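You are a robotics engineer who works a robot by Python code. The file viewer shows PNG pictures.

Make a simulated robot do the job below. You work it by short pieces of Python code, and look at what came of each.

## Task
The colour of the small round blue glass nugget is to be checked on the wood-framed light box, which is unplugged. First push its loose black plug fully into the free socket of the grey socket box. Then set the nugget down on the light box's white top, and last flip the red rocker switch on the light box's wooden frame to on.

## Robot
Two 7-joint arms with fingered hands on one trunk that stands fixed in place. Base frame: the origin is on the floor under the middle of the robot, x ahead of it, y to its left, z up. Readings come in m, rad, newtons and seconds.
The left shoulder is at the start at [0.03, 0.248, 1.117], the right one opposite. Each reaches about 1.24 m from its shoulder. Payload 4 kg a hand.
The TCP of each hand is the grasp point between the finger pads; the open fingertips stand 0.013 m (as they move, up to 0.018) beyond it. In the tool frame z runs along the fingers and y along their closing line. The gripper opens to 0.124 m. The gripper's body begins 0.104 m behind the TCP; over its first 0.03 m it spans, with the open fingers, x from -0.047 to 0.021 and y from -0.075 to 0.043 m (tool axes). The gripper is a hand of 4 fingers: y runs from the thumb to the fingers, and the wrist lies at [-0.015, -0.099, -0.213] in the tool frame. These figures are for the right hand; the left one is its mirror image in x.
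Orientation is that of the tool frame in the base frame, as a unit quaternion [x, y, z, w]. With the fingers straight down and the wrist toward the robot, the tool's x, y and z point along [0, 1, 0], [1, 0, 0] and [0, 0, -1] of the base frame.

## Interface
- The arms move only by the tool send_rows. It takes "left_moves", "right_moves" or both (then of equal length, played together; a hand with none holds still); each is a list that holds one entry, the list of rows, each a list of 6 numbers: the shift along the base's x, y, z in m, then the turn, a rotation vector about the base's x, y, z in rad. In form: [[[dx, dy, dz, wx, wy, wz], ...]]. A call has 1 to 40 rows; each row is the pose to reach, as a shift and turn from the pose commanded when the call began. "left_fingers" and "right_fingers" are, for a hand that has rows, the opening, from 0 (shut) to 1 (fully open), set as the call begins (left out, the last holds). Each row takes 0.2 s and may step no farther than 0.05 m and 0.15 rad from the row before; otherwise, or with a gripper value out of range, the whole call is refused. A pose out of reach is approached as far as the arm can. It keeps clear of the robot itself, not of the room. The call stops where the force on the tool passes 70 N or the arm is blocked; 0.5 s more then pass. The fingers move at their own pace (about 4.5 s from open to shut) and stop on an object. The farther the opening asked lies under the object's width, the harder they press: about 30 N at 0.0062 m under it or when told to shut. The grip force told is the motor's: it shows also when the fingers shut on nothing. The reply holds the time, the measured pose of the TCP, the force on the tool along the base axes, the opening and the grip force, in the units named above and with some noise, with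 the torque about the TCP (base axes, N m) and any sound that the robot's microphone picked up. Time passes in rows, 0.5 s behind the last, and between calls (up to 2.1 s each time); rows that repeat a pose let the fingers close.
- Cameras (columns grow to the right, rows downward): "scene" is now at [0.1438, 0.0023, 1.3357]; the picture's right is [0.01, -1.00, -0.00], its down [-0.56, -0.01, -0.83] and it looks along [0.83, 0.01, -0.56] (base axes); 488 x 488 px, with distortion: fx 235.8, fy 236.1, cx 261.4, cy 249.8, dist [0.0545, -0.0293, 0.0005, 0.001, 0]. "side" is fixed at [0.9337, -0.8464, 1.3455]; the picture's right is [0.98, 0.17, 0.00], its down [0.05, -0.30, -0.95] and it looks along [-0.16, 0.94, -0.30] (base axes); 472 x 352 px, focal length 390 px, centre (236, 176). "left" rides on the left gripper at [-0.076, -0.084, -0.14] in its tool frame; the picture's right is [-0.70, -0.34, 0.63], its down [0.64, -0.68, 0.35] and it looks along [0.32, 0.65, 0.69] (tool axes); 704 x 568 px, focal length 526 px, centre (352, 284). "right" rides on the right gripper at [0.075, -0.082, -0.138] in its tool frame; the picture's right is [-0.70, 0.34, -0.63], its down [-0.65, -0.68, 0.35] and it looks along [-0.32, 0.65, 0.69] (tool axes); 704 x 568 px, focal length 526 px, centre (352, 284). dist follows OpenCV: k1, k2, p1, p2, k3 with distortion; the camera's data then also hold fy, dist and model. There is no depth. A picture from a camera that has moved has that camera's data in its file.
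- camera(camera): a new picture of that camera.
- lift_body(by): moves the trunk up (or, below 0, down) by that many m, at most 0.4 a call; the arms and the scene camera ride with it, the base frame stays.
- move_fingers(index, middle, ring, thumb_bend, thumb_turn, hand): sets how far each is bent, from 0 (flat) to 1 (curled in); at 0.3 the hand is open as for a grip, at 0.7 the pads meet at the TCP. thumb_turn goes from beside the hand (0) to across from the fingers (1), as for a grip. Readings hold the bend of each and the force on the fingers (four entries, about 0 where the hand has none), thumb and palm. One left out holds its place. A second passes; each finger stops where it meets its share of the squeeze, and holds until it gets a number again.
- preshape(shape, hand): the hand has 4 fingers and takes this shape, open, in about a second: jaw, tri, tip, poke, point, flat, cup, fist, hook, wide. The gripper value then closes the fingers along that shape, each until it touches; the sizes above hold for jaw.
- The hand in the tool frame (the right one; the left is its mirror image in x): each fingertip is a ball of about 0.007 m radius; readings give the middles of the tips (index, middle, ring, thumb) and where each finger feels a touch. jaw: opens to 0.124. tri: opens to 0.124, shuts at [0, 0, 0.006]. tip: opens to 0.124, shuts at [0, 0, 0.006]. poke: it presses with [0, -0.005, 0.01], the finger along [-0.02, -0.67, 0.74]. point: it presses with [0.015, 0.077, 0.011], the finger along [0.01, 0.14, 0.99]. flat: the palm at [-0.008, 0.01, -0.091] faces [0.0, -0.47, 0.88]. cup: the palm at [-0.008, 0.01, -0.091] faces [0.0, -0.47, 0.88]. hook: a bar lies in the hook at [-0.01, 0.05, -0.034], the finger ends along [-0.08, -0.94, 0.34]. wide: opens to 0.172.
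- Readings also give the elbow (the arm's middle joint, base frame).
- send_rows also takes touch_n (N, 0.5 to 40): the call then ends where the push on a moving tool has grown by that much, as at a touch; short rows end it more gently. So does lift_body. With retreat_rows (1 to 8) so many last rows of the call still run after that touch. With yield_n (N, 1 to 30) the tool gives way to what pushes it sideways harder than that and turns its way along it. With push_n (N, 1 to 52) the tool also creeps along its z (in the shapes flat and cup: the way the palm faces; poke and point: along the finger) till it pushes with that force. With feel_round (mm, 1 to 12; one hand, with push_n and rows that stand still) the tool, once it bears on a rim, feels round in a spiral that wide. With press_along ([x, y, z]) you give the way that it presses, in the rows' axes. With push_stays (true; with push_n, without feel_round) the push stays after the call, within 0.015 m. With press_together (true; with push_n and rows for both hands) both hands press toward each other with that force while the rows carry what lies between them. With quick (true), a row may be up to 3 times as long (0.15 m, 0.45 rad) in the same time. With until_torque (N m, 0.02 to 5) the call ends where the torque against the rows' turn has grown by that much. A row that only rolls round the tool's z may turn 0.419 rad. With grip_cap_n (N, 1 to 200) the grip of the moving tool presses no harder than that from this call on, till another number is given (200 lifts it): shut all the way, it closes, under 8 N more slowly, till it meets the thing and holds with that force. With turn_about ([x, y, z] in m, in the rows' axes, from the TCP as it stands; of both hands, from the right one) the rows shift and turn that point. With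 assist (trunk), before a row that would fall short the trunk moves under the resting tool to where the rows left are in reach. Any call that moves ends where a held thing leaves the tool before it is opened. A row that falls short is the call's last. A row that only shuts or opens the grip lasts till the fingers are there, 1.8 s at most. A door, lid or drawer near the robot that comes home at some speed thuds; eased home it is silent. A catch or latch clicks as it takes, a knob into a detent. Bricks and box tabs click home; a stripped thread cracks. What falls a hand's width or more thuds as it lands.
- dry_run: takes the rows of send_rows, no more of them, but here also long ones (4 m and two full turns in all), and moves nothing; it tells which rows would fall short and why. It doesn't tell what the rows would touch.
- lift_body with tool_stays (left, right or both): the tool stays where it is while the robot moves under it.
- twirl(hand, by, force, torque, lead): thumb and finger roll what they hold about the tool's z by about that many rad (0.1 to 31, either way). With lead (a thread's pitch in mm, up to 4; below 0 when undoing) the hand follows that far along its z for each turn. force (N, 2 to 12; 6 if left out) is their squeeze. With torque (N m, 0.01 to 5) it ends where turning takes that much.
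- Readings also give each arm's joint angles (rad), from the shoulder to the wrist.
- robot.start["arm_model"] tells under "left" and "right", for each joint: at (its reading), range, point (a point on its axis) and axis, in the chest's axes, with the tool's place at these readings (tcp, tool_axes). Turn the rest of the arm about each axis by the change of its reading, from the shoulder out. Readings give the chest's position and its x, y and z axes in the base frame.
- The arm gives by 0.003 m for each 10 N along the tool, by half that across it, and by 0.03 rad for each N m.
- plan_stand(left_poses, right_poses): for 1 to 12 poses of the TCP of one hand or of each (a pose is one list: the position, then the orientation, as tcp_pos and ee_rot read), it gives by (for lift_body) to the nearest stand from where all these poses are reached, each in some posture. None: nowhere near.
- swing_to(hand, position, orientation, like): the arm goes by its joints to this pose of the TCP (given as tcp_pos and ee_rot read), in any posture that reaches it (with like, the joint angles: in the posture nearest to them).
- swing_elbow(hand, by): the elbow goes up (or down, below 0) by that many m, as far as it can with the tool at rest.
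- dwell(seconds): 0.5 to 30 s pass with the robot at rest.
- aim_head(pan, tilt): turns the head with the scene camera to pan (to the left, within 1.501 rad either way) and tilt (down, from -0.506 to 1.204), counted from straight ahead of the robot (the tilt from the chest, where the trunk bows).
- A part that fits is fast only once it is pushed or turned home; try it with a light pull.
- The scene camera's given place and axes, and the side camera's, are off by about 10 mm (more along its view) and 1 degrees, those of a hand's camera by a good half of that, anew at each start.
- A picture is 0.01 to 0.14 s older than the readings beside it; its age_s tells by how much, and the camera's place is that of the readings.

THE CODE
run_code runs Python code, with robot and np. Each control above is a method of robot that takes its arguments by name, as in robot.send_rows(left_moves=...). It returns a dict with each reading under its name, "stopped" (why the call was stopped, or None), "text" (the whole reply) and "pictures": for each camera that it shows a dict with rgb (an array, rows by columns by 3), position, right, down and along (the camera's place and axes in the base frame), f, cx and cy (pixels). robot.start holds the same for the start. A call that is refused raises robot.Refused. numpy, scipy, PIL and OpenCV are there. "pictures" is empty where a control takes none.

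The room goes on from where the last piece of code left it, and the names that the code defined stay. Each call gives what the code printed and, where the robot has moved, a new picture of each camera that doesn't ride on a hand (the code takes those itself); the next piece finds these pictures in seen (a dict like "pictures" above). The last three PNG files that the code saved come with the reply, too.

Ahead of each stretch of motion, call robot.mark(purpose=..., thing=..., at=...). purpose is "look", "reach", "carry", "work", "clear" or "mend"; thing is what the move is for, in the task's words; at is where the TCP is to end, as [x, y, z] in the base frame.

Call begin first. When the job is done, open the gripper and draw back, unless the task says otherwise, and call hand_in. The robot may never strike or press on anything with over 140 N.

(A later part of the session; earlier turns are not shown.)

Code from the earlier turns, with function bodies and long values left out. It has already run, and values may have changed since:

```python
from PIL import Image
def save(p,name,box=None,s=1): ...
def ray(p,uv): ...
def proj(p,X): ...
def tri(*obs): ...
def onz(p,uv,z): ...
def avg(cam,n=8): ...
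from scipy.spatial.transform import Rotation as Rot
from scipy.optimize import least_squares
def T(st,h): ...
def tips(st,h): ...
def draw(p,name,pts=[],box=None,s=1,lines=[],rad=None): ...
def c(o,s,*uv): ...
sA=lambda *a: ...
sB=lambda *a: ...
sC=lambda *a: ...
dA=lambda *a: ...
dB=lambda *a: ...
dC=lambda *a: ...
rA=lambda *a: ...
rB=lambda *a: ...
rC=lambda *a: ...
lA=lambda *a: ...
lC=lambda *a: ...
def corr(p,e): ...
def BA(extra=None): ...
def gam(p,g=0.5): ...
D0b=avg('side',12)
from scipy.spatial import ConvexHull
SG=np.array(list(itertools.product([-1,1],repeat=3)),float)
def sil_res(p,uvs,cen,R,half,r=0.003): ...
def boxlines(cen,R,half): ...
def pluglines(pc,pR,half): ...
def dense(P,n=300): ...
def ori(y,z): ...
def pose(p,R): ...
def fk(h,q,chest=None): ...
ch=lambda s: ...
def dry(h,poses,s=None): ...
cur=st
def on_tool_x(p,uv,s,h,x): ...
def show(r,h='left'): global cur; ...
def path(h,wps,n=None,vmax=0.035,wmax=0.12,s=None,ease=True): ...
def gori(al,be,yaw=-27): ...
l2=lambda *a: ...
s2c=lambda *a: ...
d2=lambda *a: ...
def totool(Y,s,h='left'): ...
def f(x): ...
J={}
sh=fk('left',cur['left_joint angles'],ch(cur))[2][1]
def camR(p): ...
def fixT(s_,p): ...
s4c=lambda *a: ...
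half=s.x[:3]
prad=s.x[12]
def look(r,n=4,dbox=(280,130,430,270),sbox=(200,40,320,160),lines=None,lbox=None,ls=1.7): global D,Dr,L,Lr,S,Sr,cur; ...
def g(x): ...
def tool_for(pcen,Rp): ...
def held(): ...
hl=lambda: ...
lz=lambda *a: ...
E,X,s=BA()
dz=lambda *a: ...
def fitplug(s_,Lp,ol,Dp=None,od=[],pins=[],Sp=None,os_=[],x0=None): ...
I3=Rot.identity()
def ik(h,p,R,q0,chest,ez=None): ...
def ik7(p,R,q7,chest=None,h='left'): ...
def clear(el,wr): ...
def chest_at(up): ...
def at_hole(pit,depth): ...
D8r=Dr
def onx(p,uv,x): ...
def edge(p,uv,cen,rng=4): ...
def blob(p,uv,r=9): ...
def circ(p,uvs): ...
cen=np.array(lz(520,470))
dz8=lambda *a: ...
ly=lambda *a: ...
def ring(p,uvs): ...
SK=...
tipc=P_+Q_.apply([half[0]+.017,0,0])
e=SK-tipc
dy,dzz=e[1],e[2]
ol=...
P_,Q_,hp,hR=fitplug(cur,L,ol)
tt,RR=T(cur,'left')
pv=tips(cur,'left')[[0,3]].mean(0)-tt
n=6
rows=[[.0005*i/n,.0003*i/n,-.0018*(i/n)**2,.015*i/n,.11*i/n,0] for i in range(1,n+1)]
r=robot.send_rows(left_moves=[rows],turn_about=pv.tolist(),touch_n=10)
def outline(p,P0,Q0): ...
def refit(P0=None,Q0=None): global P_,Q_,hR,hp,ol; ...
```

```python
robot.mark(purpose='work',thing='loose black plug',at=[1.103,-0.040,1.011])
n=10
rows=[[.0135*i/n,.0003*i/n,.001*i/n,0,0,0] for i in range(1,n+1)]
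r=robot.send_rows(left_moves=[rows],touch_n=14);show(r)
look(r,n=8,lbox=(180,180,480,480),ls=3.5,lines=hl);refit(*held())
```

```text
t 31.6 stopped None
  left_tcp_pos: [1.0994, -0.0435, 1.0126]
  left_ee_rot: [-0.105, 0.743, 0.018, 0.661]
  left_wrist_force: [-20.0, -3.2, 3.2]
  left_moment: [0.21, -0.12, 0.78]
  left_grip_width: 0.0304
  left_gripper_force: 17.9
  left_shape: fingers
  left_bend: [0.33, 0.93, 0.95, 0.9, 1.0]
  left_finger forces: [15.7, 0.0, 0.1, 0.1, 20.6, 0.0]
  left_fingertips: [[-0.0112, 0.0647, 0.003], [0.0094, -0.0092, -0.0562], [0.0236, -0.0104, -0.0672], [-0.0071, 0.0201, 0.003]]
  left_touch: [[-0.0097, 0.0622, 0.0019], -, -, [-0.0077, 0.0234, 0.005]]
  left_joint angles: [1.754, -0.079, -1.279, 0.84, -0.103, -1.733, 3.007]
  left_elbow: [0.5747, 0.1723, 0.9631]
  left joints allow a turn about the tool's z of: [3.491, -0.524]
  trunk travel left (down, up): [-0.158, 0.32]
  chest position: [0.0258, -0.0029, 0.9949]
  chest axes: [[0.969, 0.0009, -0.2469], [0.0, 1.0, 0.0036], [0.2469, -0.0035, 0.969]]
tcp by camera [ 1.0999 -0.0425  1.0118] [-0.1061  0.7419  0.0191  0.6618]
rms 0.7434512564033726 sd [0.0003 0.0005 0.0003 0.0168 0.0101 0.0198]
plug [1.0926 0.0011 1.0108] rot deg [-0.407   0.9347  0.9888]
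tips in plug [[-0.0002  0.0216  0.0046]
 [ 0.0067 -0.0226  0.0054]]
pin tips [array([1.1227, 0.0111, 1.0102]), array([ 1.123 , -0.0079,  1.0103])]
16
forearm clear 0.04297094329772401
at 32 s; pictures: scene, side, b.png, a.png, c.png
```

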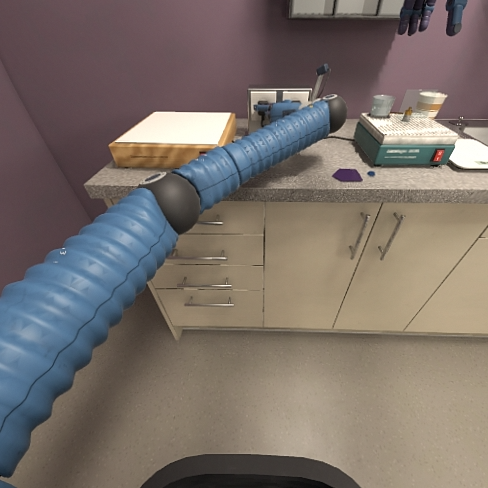

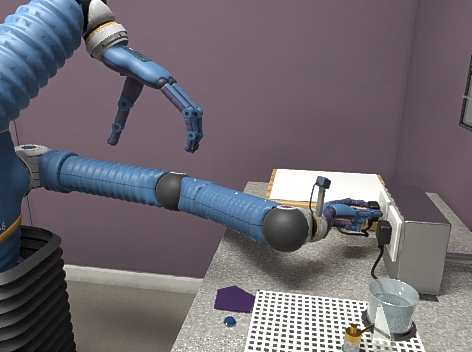

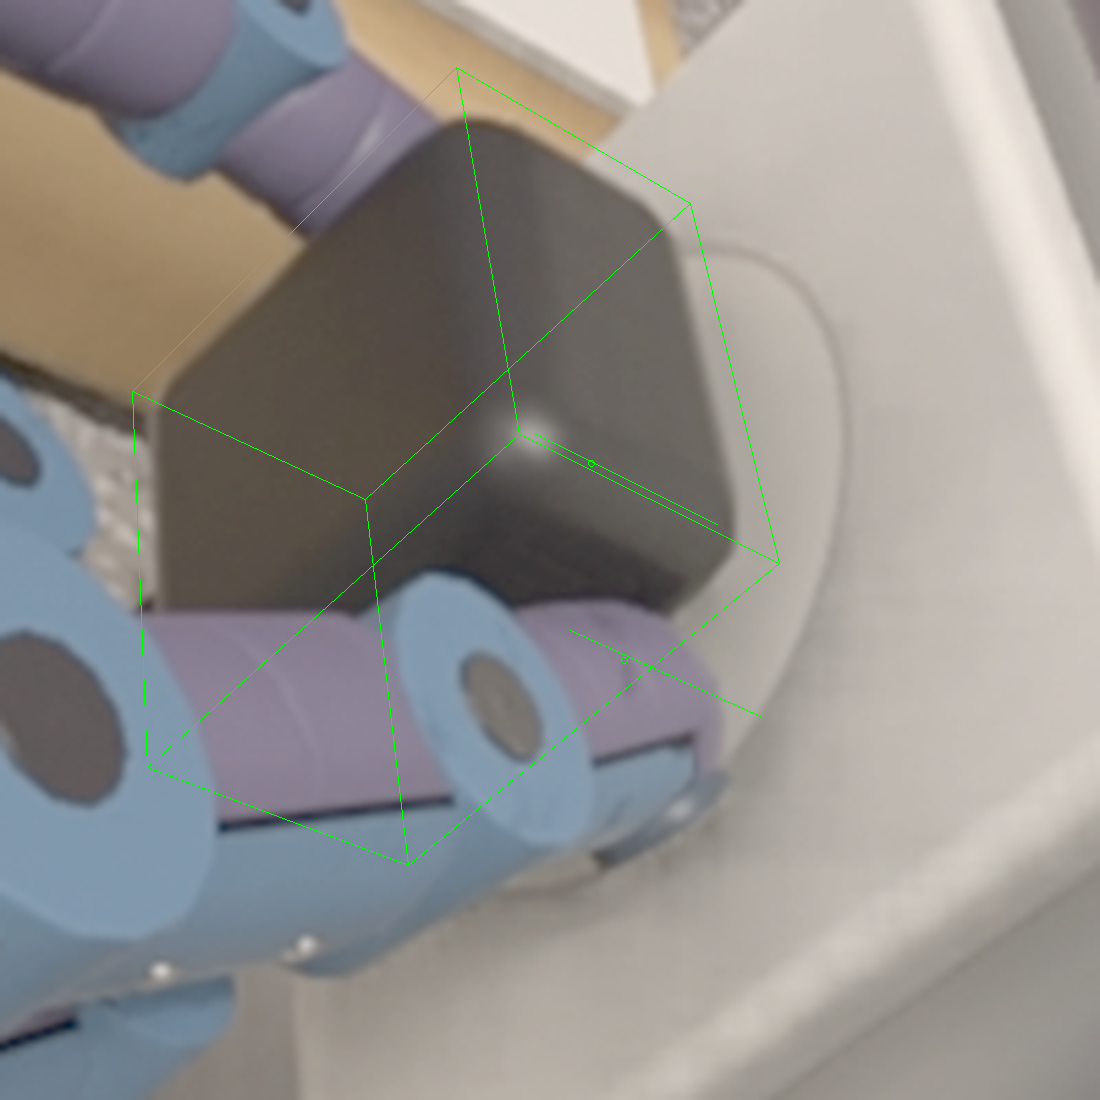

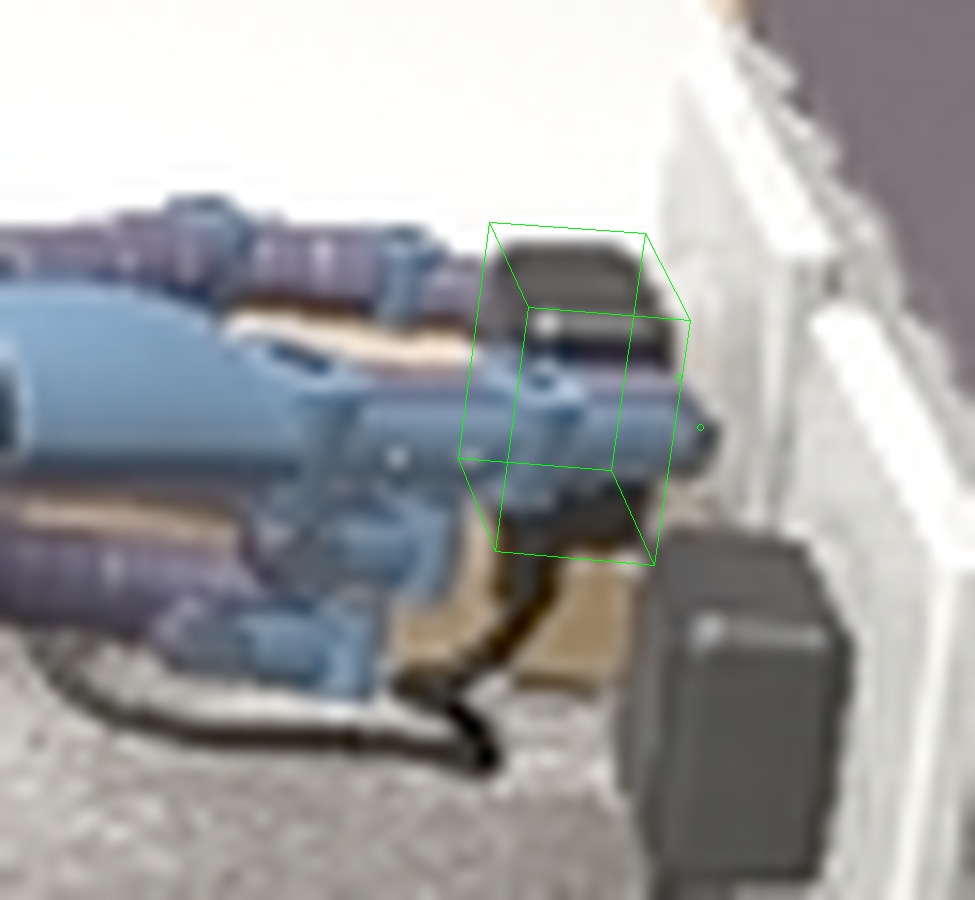

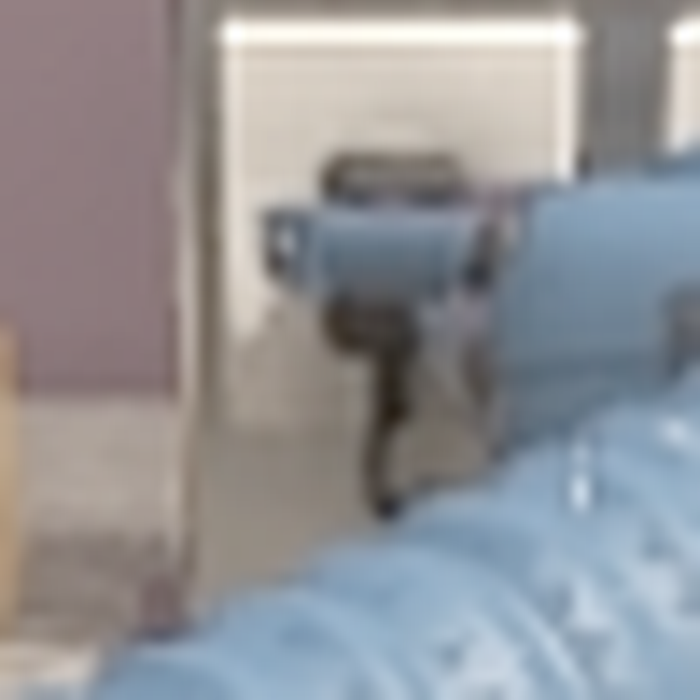

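```python
robot.mark(purpose='clear',thing='loose black plug',at=[1.068,-0.042,1.012])
r=robot.send_rows(left_moves=[[[-.003,0,0,0,0,0],[-.006,0,0,0,0,0]]]);print(r['left_wrist_force'],r['left_tcp_pos'])
r=robot.move_fingers(index=0.29,thumb_bend=0.76,hand='left');show(r)
print(tips(r,'left')[[0,3]])
if max(r['left_finger forces'])<1.5:
    r=robot.send_rows(left_moves=[[[-x,0,0,0,0,0] for x in(.005,.013,.022,.028,.030)]]);show(r)
look(r,n=6,lbox=(180,180,480,480),ls=3.5,lines=boxlines(P_,Q_,half))
```

```text
[-11.5, 2.8, 4.0] [1.0972, -0.0377, 1.012]
t 33.5 stopped None
  left_tcp_pos: [1.091, -0.0367, 1.0117]
  left_ee_rot: [-0.105, 0.743, 0.012, 0.661]
  left_wrist_force: [-32.2, 7.8, 1.9]
  left_mean force: [-20.84, 7.09, 1.58]
  left_moment: [-0.01, -0.24, 0.15]
  left_grip_width: 0.057
  left_gripper_force: 12.9
  left_shape: fingers
  left_bend: [0.28, 0.93, 0.95, 0.41, 1.0]
  left_finger forces: [0.0, 0.0, 0.0, 0.0, 25.4, 0.0]
  left_fingertips: [[-0.0099, 0.0723, 0.0026], [0.0085, -0.0072, -0.0557], [0.0236, -0.0104, -0.0672], [-0.0027, 0.0011, 0.0081]]
  left_touch: [-, -, -, [-0.0071, -0.0032, 0.0172]]
  left_joint angles: [1.745, -0.052, -1.274, 0.894, -0.103, -1.751, 3.005]
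  left_elbow: [0.5799, 0.1877, 0.9605]
  trunk travel left (down, up): [-0.158, 0.32]
  chest position: [0.0246, -0.0016, 0.995]
  chest axes: [[0.9692, 0.0007, -0.2463], [-0.0002, 1.0, 0.0019], [0.2463, -0.0018, 0.9692]]
[[ 1.0822  0.0358  1.0124]
 [ 1.099  -0.034   1.0132]]
tcp by camera [ 1.0922 -0.0365  1.0116] [-0.1039  0.7419  0.0134  0.6622]
at 34 s; pictures: scene, side, a.png, b.png, c.png
```

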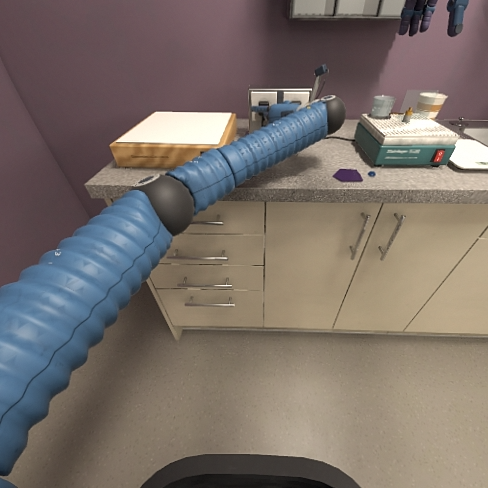

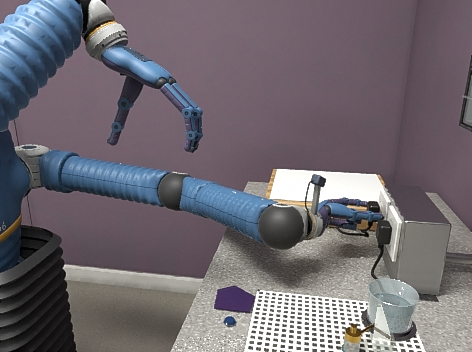

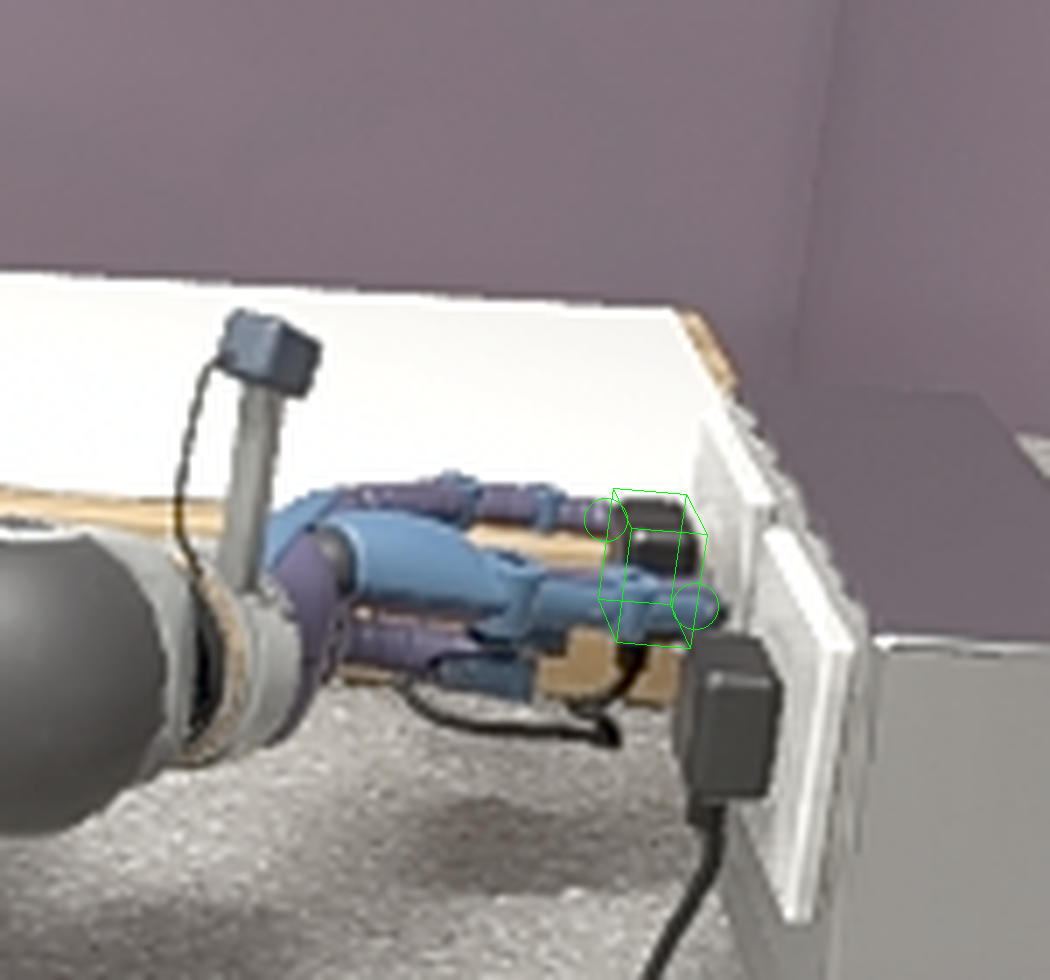

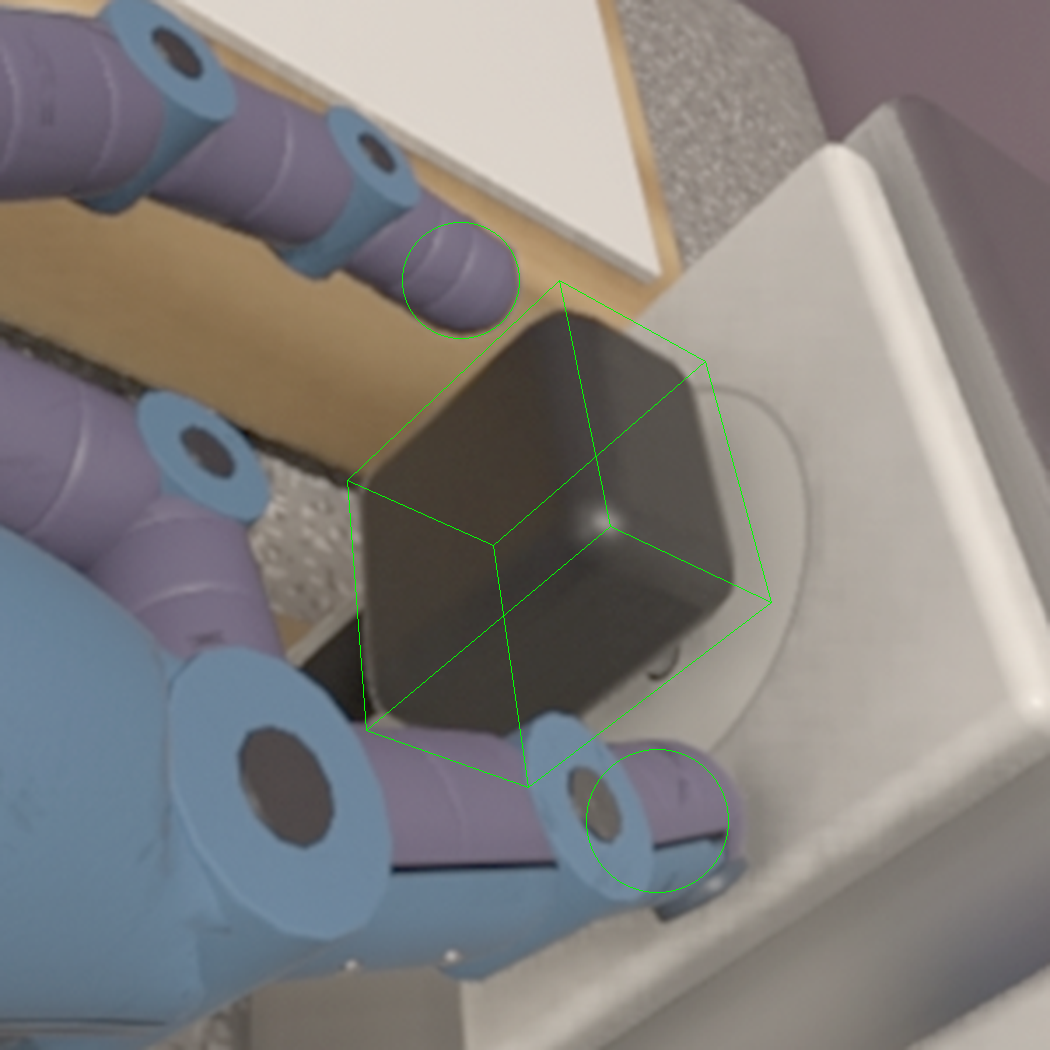

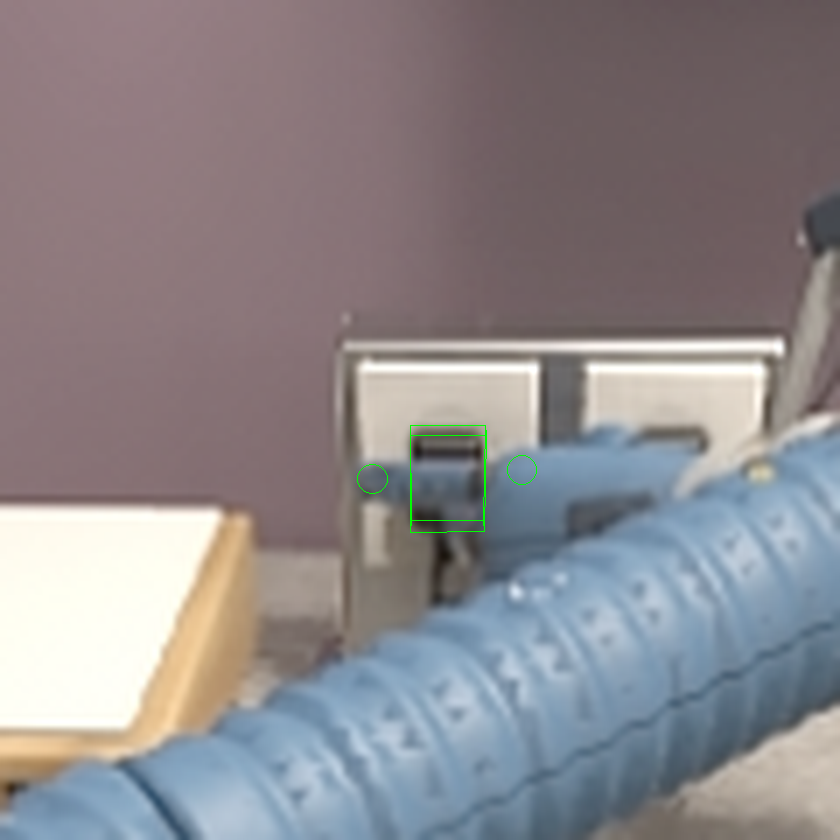

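```python
r=robot.send_rows(left_moves=[[[-x,-x*.08,0,0,0,0] for x in(.006,.015,.026,.035,.039)]]);show(r)
print(tips(r,'left')[[0,3]])
if max(r['left_finger forces'])<1.5 and tips(r,'left')[:,0].max()<1.070:
    robot.mark(purpose='reach',thing='loose black plug',at=[1.075,-0.072,1.003])
    r=robot.preshape(shape='point',hand='left');show(r);print(tips(r,'left'))
look(r,n=6,lbox=(180,180,520,520),ls=3,lines=boxlines(P_,Q_,half))
```

```text
t 35.7 stopped None
  left_tcp_pos: [1.0624, -0.0406, 1.0086]
  left_ee_rot: [-0.102, 0.744, 0.01, 0.66]
  left_wrist_force: [0.6, -0.2, 0.5]
  left_moment: [-0.01, 0.01, 0.01]
  left_grip_width: 0.1249
  left_gripper_force: 0.0
  left_shape: fingers
  left_bend: [0.28, 0.93, 0.95, 0.38, 1.0]
  left_finger forces: [0.0, 0.0, 0.0, 0.0, 0.1, 0.0]
  left_fingertips: [[-0.0082, 0.0732, 0.0043], [0.0095, -0.0091, -0.0573], [0.0236, -0.0104, -0.0672], [0.0065, -0.0653, 0.0012]]
  left_joint angles: [1.7, -0.012, -1.223, 1.04, -0.162, -1.834, 2.962]
  left_elbow: [0.5786, 0.2085, 0.941]
  left joints allow a turn about the tool's z of: [3.491, -0.524]
  trunk travel left (down, up): [-0.158, 0.32]
  chest position: [0.0265, -0.0032, 0.9947]
  chest axes: [[0.9687, 0.0007, -0.2482], [0.0, 1.0, 0.003], [0.2482, -0.0029, 0.9687]]
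[[ 1.0554  0.0328  1.0074]
 [ 1.0737 -0.1052  1.0099]]
tcp by camera [ 1.0636 -0.0402  1.0093] [-0.1018  0.7447  0.0111  0.6595]
at 36 s; pictures: scene, side, a.png, b.png, c.png
```

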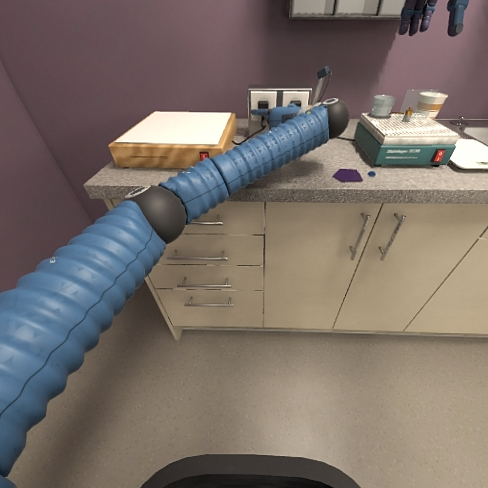

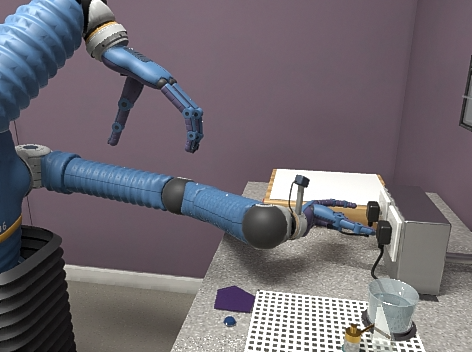

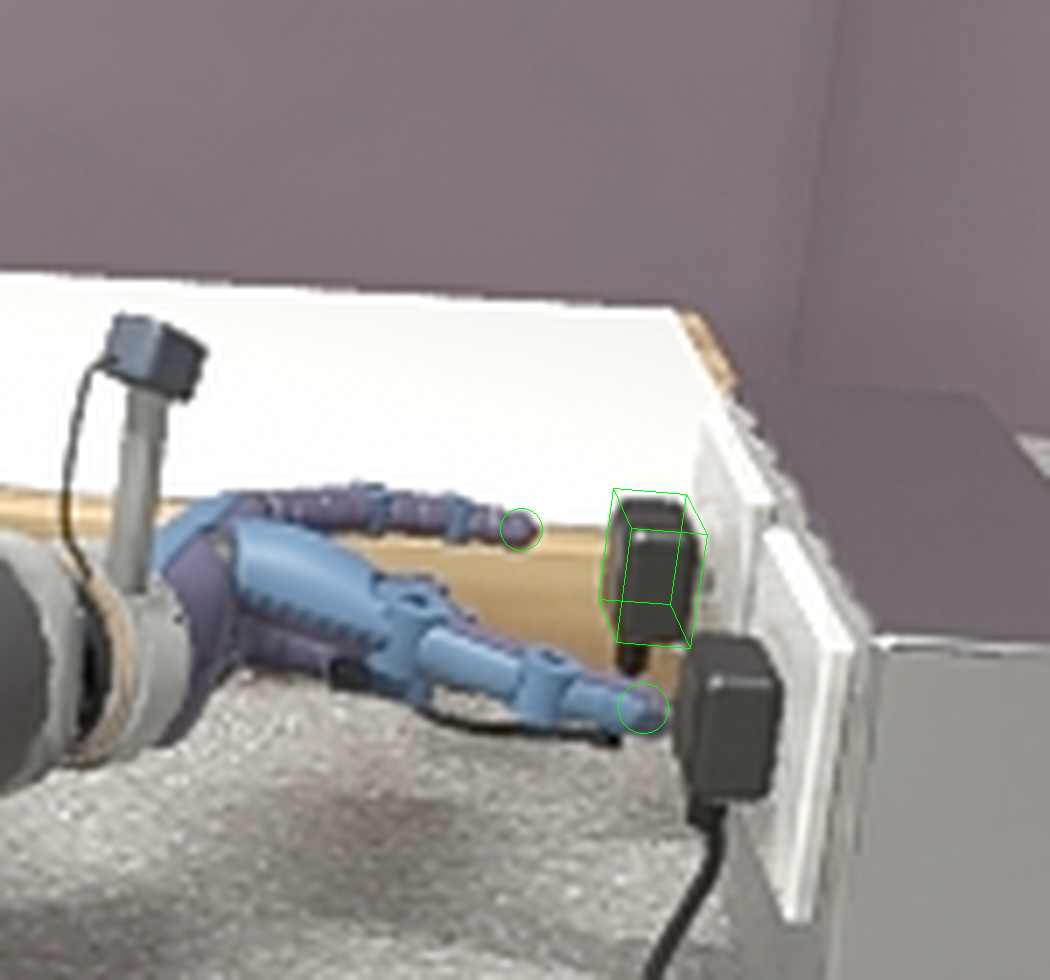

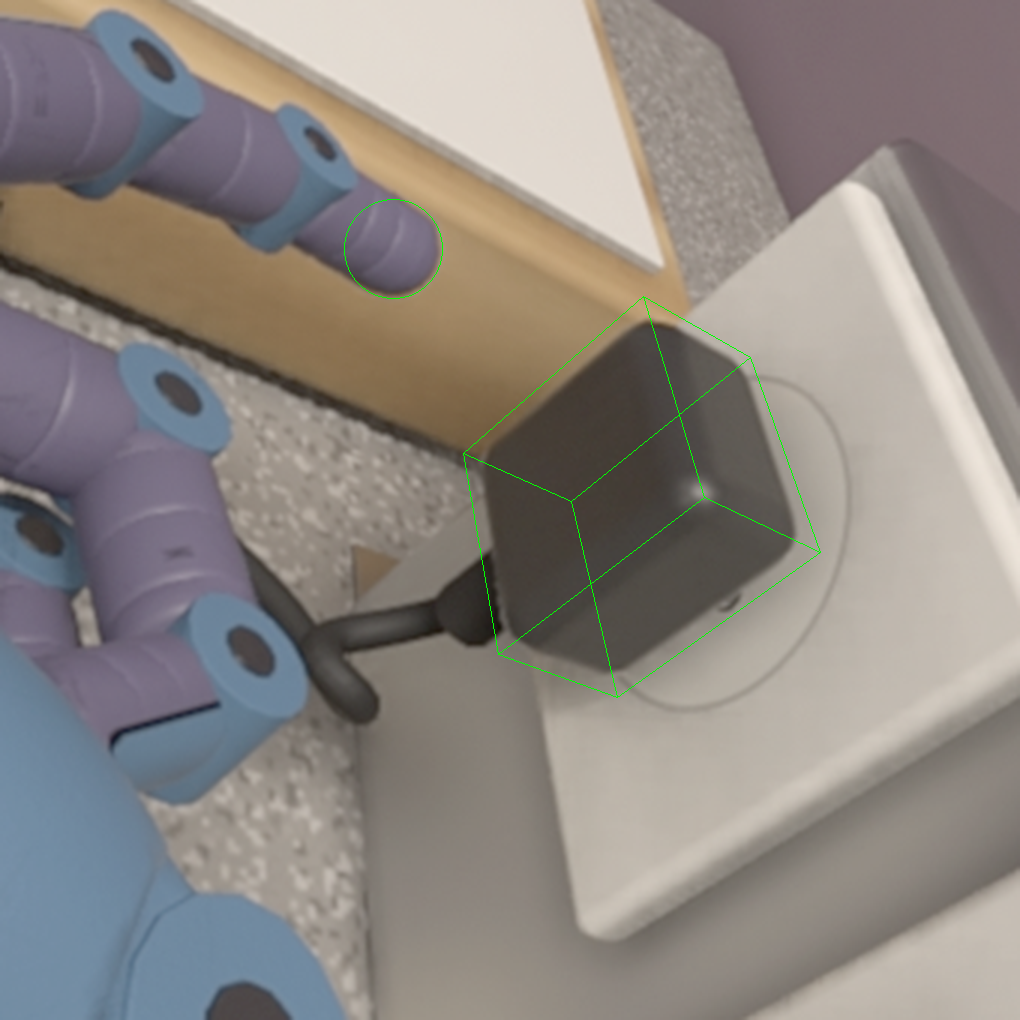

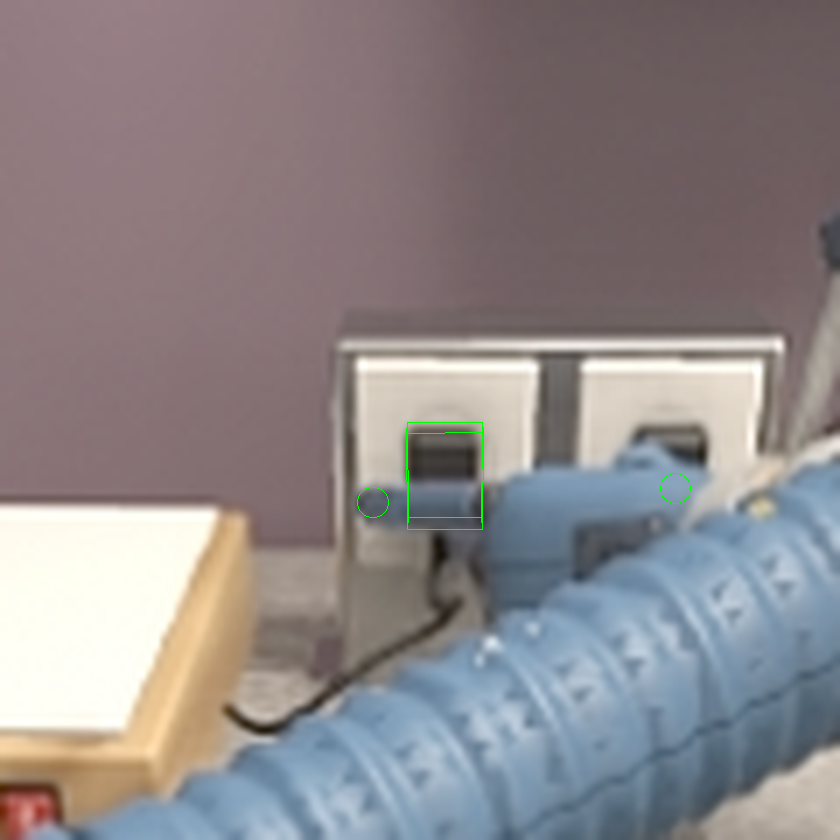

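```python
a=np.asarray(D8r['rgb'],float)[222:246,380:394].mean(2);b=np.asarray(Dr['rgb'],float)[222:246,380:394].mean(2);print('other plug diff',np.abs(a-b).mean(),np.abs(a-b).max())
Image.fromarray(np.hstack([D0b['rgb'][212:262,368:402],D8r['rgb'][212:262,368:402],Dr['rgb'][212:262,368:402]])).resize((102*12,50*12),Image.LANCZOS).save('d.png')
tt,RR=T(cur,'left');RP=Rot.from_rotvec([0,.07,0])*RR
PT=np.array([-.015,.077,.011]);print('finger dir',RP.apply([-.01,.14,.99]))
tgt=np.array([1.052,.0015,1.010])-RP.apply(PT);print(tgt,tgt+RP.apply(J['wrist']),np.linalg.norm(tgt+[.045,0,0]+RP.apply(J['wrist'])-sh))
robot.mark(purpose='reach',thing='loose black plug',at=(tgt+[.03,0,0]).tolist())
r=robot.send_rows(left_moves=[path('left',[(tgt,RP)],vmax=.012)]);cur=r
r=robot.preshape(shape='point',hand='left');show(r);print(tips(r,'left'))
look(r,n=6,lbox=(180,180,520,520),ls=3,lines=boxlines(P_,Q_,half))
Image.open('d.png').save('c.png')
```

```text
other plug diff 3.6646825396825387 55.33333333333333
finger dir [ 0.9363  0.2877 -0.2011]
[ 1.0521 -0.0776  1.0057] [ 0.8603 -0.2087  1.0437] 0.9596543804400739
t 39.5 stopped None
  left_tcp_pos: [1.0484, -0.0793, 1.0059]
  left_ee_rot: [-0.103, 0.767, 0.016, 0.633]
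  left_wrist_force: [-1.2, -0.1, -0.5]
  left_moment: [-0.05, -0.01, 0.02]
  left_grip_width: 0.0
  left_gripper_force: 0.2
  left_shape: point
  left_bend: [0.22, 0.99, 0.97, 1.0, 0.85]
  left_finger forces: [0.0, 0.0, 0.1, 0.0, 0.0, 0.0]
  left_fingertips: [[-0.0158, 0.0819, 0.0025], [0.0104, -0.0123, -0.0684], [0.0248, -0.0148, -0.0684], [-0.0223, 0.0518, -0.0305]]
  left_joint angles: [1.773, -0.061, -1.326, 0.991, 0.007, -1.876, 2.988]
  left_elbow: [0.5784, 0.1838, 0.9718]
  trunk travel left (down, up): [-0.158, 0.32]
  chest position: [0.0276, -0.0042, 0.994]
  chest axes: [[0.9684, 0.0008, -0.2494], [0.0, 1.0, 0.0033], [0.2494, -0.0032, 0.9684]]
[[ 1.039   0.0034  1.0121]
 [ 0.9825 -0.1034  1.0106]
 [ 0.9804 -0.1078  0.9968]
 [ 1.0136 -0.0303  1.0282]]
tcp by camera [ 1.0518 -0.079   1.007 ] [-0.1016  0.7675  0.0151  0.6328]
at 40 s; pictures: scene, side, a.png, b.png, c.png
```

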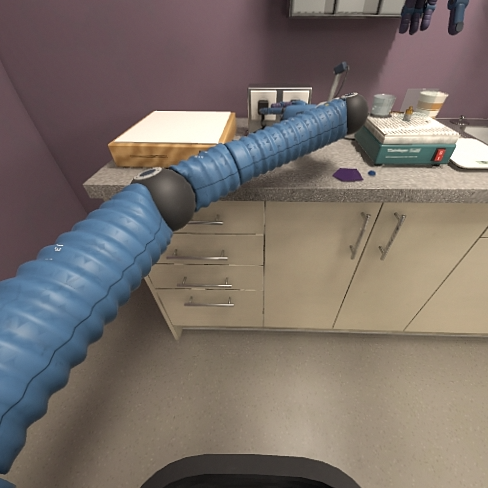

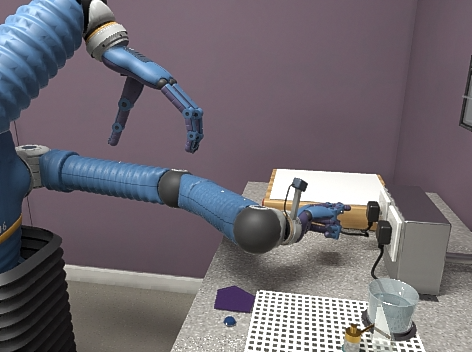

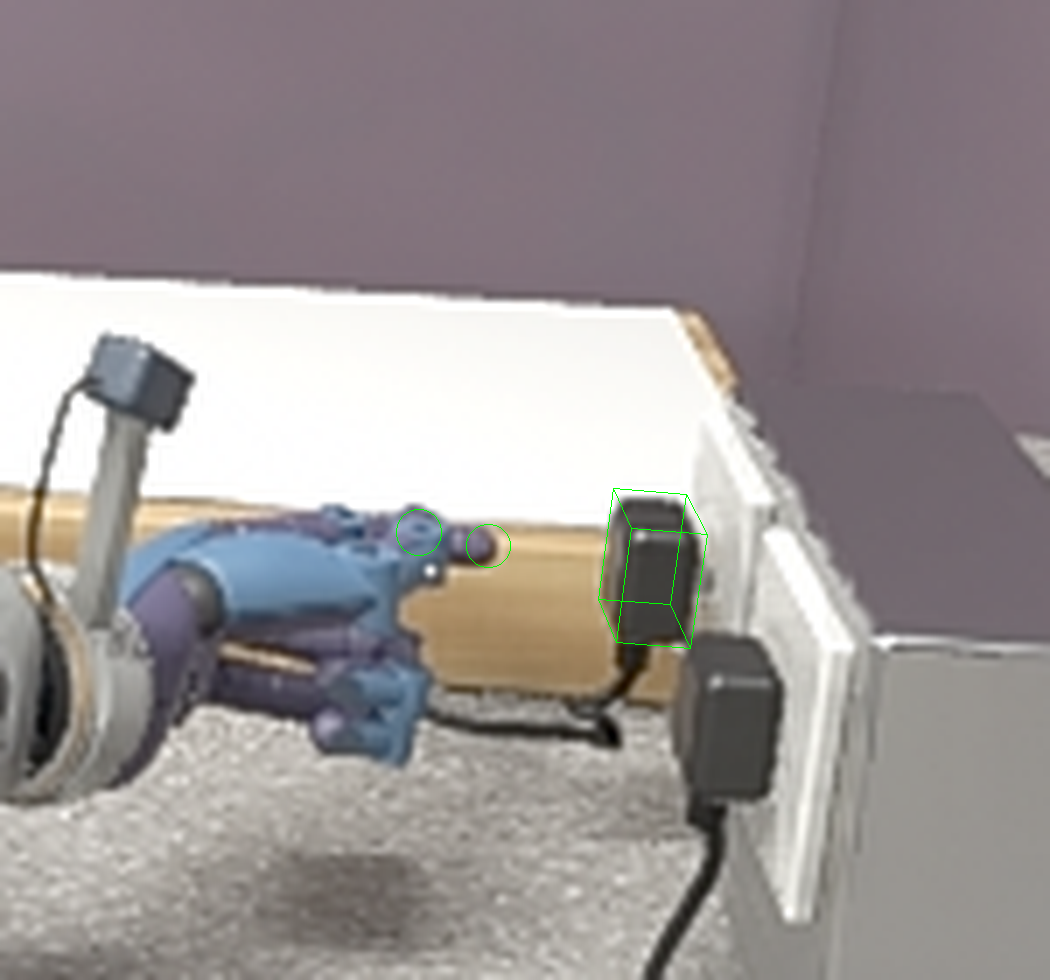

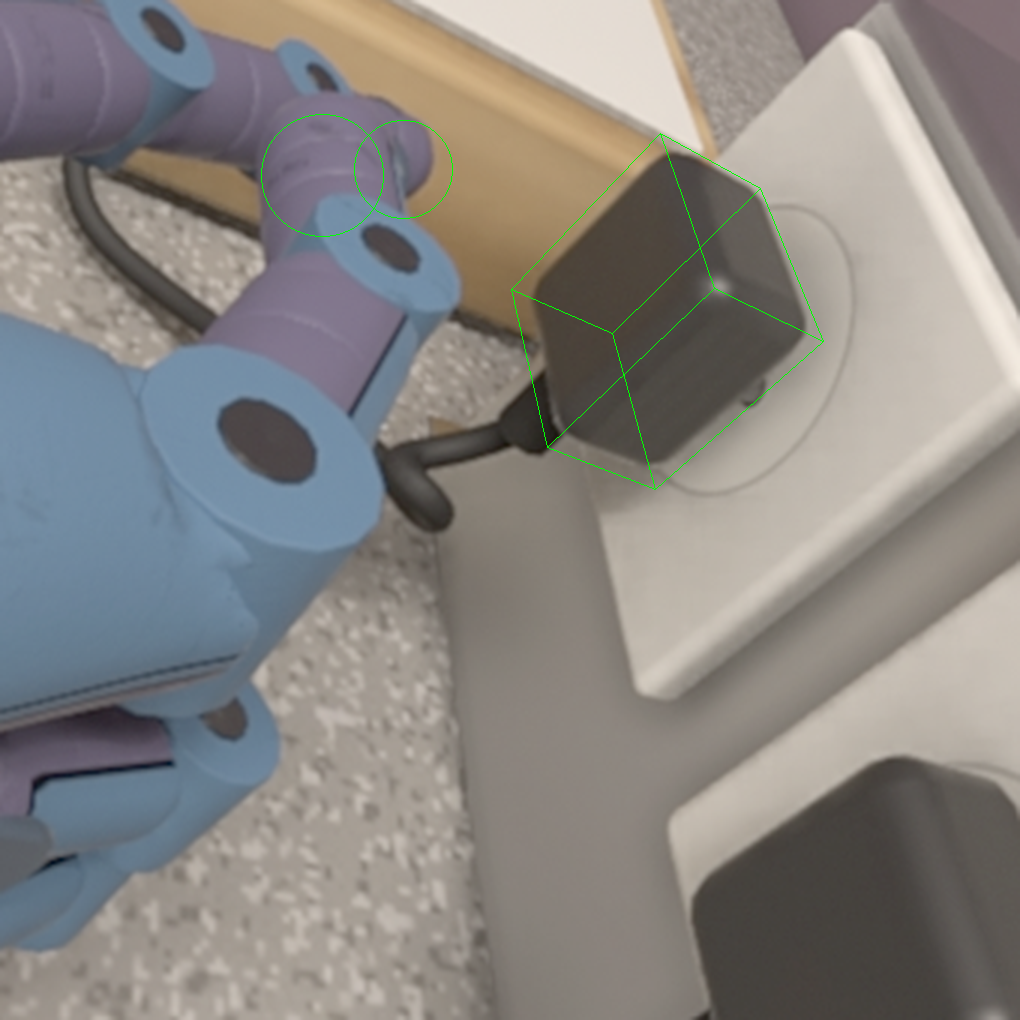

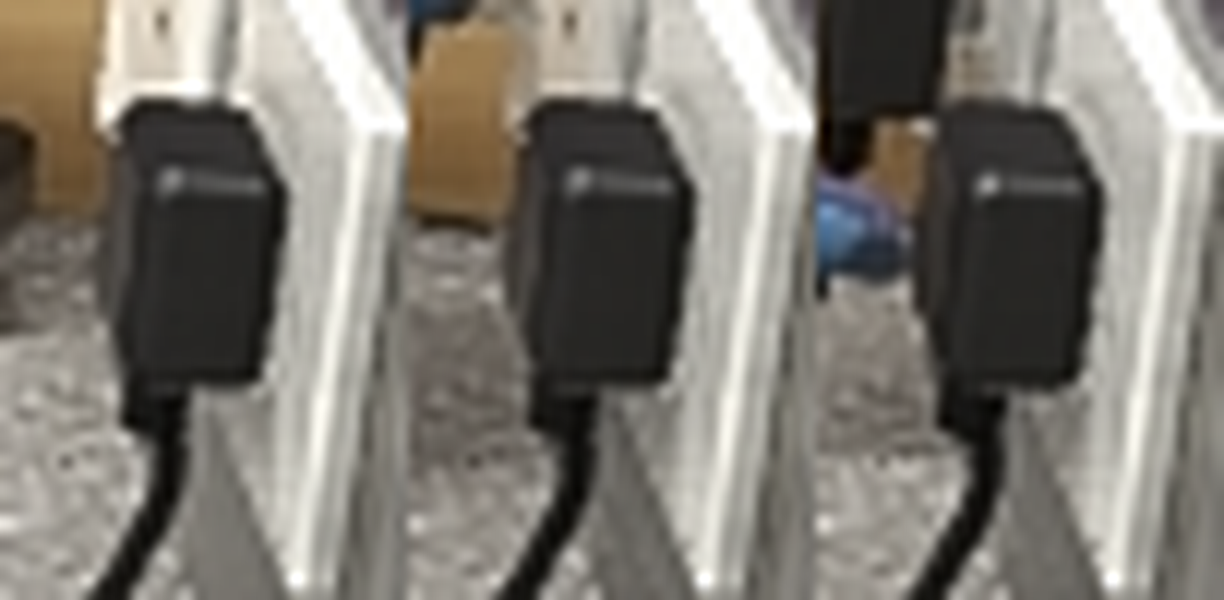

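```python
robot.mark(purpose='work',thing='loose black plug',at=[1.090,-0.080,1.005])
xs=[.004,.009,.014,.019,.024,.028,.031,.034,.0365,.039,.041,.043,.045,.047,.049,.051,.053,.055]
rows=[[x,-.002*min(1,x/.025)+.002*max(0,(x-.036)/.019),-.002*min(1,x/.025),0,0,0] for x in xs]
r=robot.send_rows(left_moves=[rows],touch_n=33);show(r);print(tips(r,'left')[0])
home=np.array([1.0982,.0012,1.0103])
look(r,n=6,lbox=(240,160,480,400),ls=4.5,lines=boxlines(home,I3,half))
draw(gam(D,.6),'a.png',[],(335,185,400,245),15,boxlines(home,I3,half))
```

```text
t 43.6 stopped None
  left_tcp_pos: [1.0928, -0.0819, 1.0067]
  left_ee_rot: [-0.131, 0.762, 0.036, 0.633]
  left_wrist_force: [-30.4, -5.0, -1.2]
  left_moment: [-0.14, -0.2, 2.58]
  left_grip_width: 0.0
  left_gripper_force: 0.1
  left_shape: point
  left_bend: [0.22, 1.0, 1.0, 1.0, 0.89]
  left_finger forces: [30.1, 0.0, 0.0, 0.0, 0.0, 0.0]
  left_fingertips: [[-0.0128, 0.0818, 0.0016], [0.011, -0.0117, -0.0693], [0.0246, -0.0136, -0.0763], [-0.0198, 0.0483, -0.0299]]
  left_touch: [[-0.0154, 0.0826, 0.0062], -, -, -]
  left_joint angles: [1.799, -0.204, -1.306, 0.653, -0.021, -1.752, 3.004]
  left_elbow: [0.5625, 0.1092, 0.9871]
  left joints allow a turn about the tool's z of: [3.491, -0.175]
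  trunk travel left (down, up): [-0.158, 0.32]
  chest position: [0.0251, -0.0043, 0.9936]
  chest axes: [[0.9691, 0.001, -0.2467], [0.0001, 1.0, 0.0044], [0.2468, -0.0043, 0.9691]]
[ 1.0764 -0.0008  1.0098]
tcp by camera [ 1.0943 -0.081   1.0057] [-0.1305  0.7616  0.0373  0.6337]
at 44 s; pictures: scene, side, b.png, c.png, a.png
```

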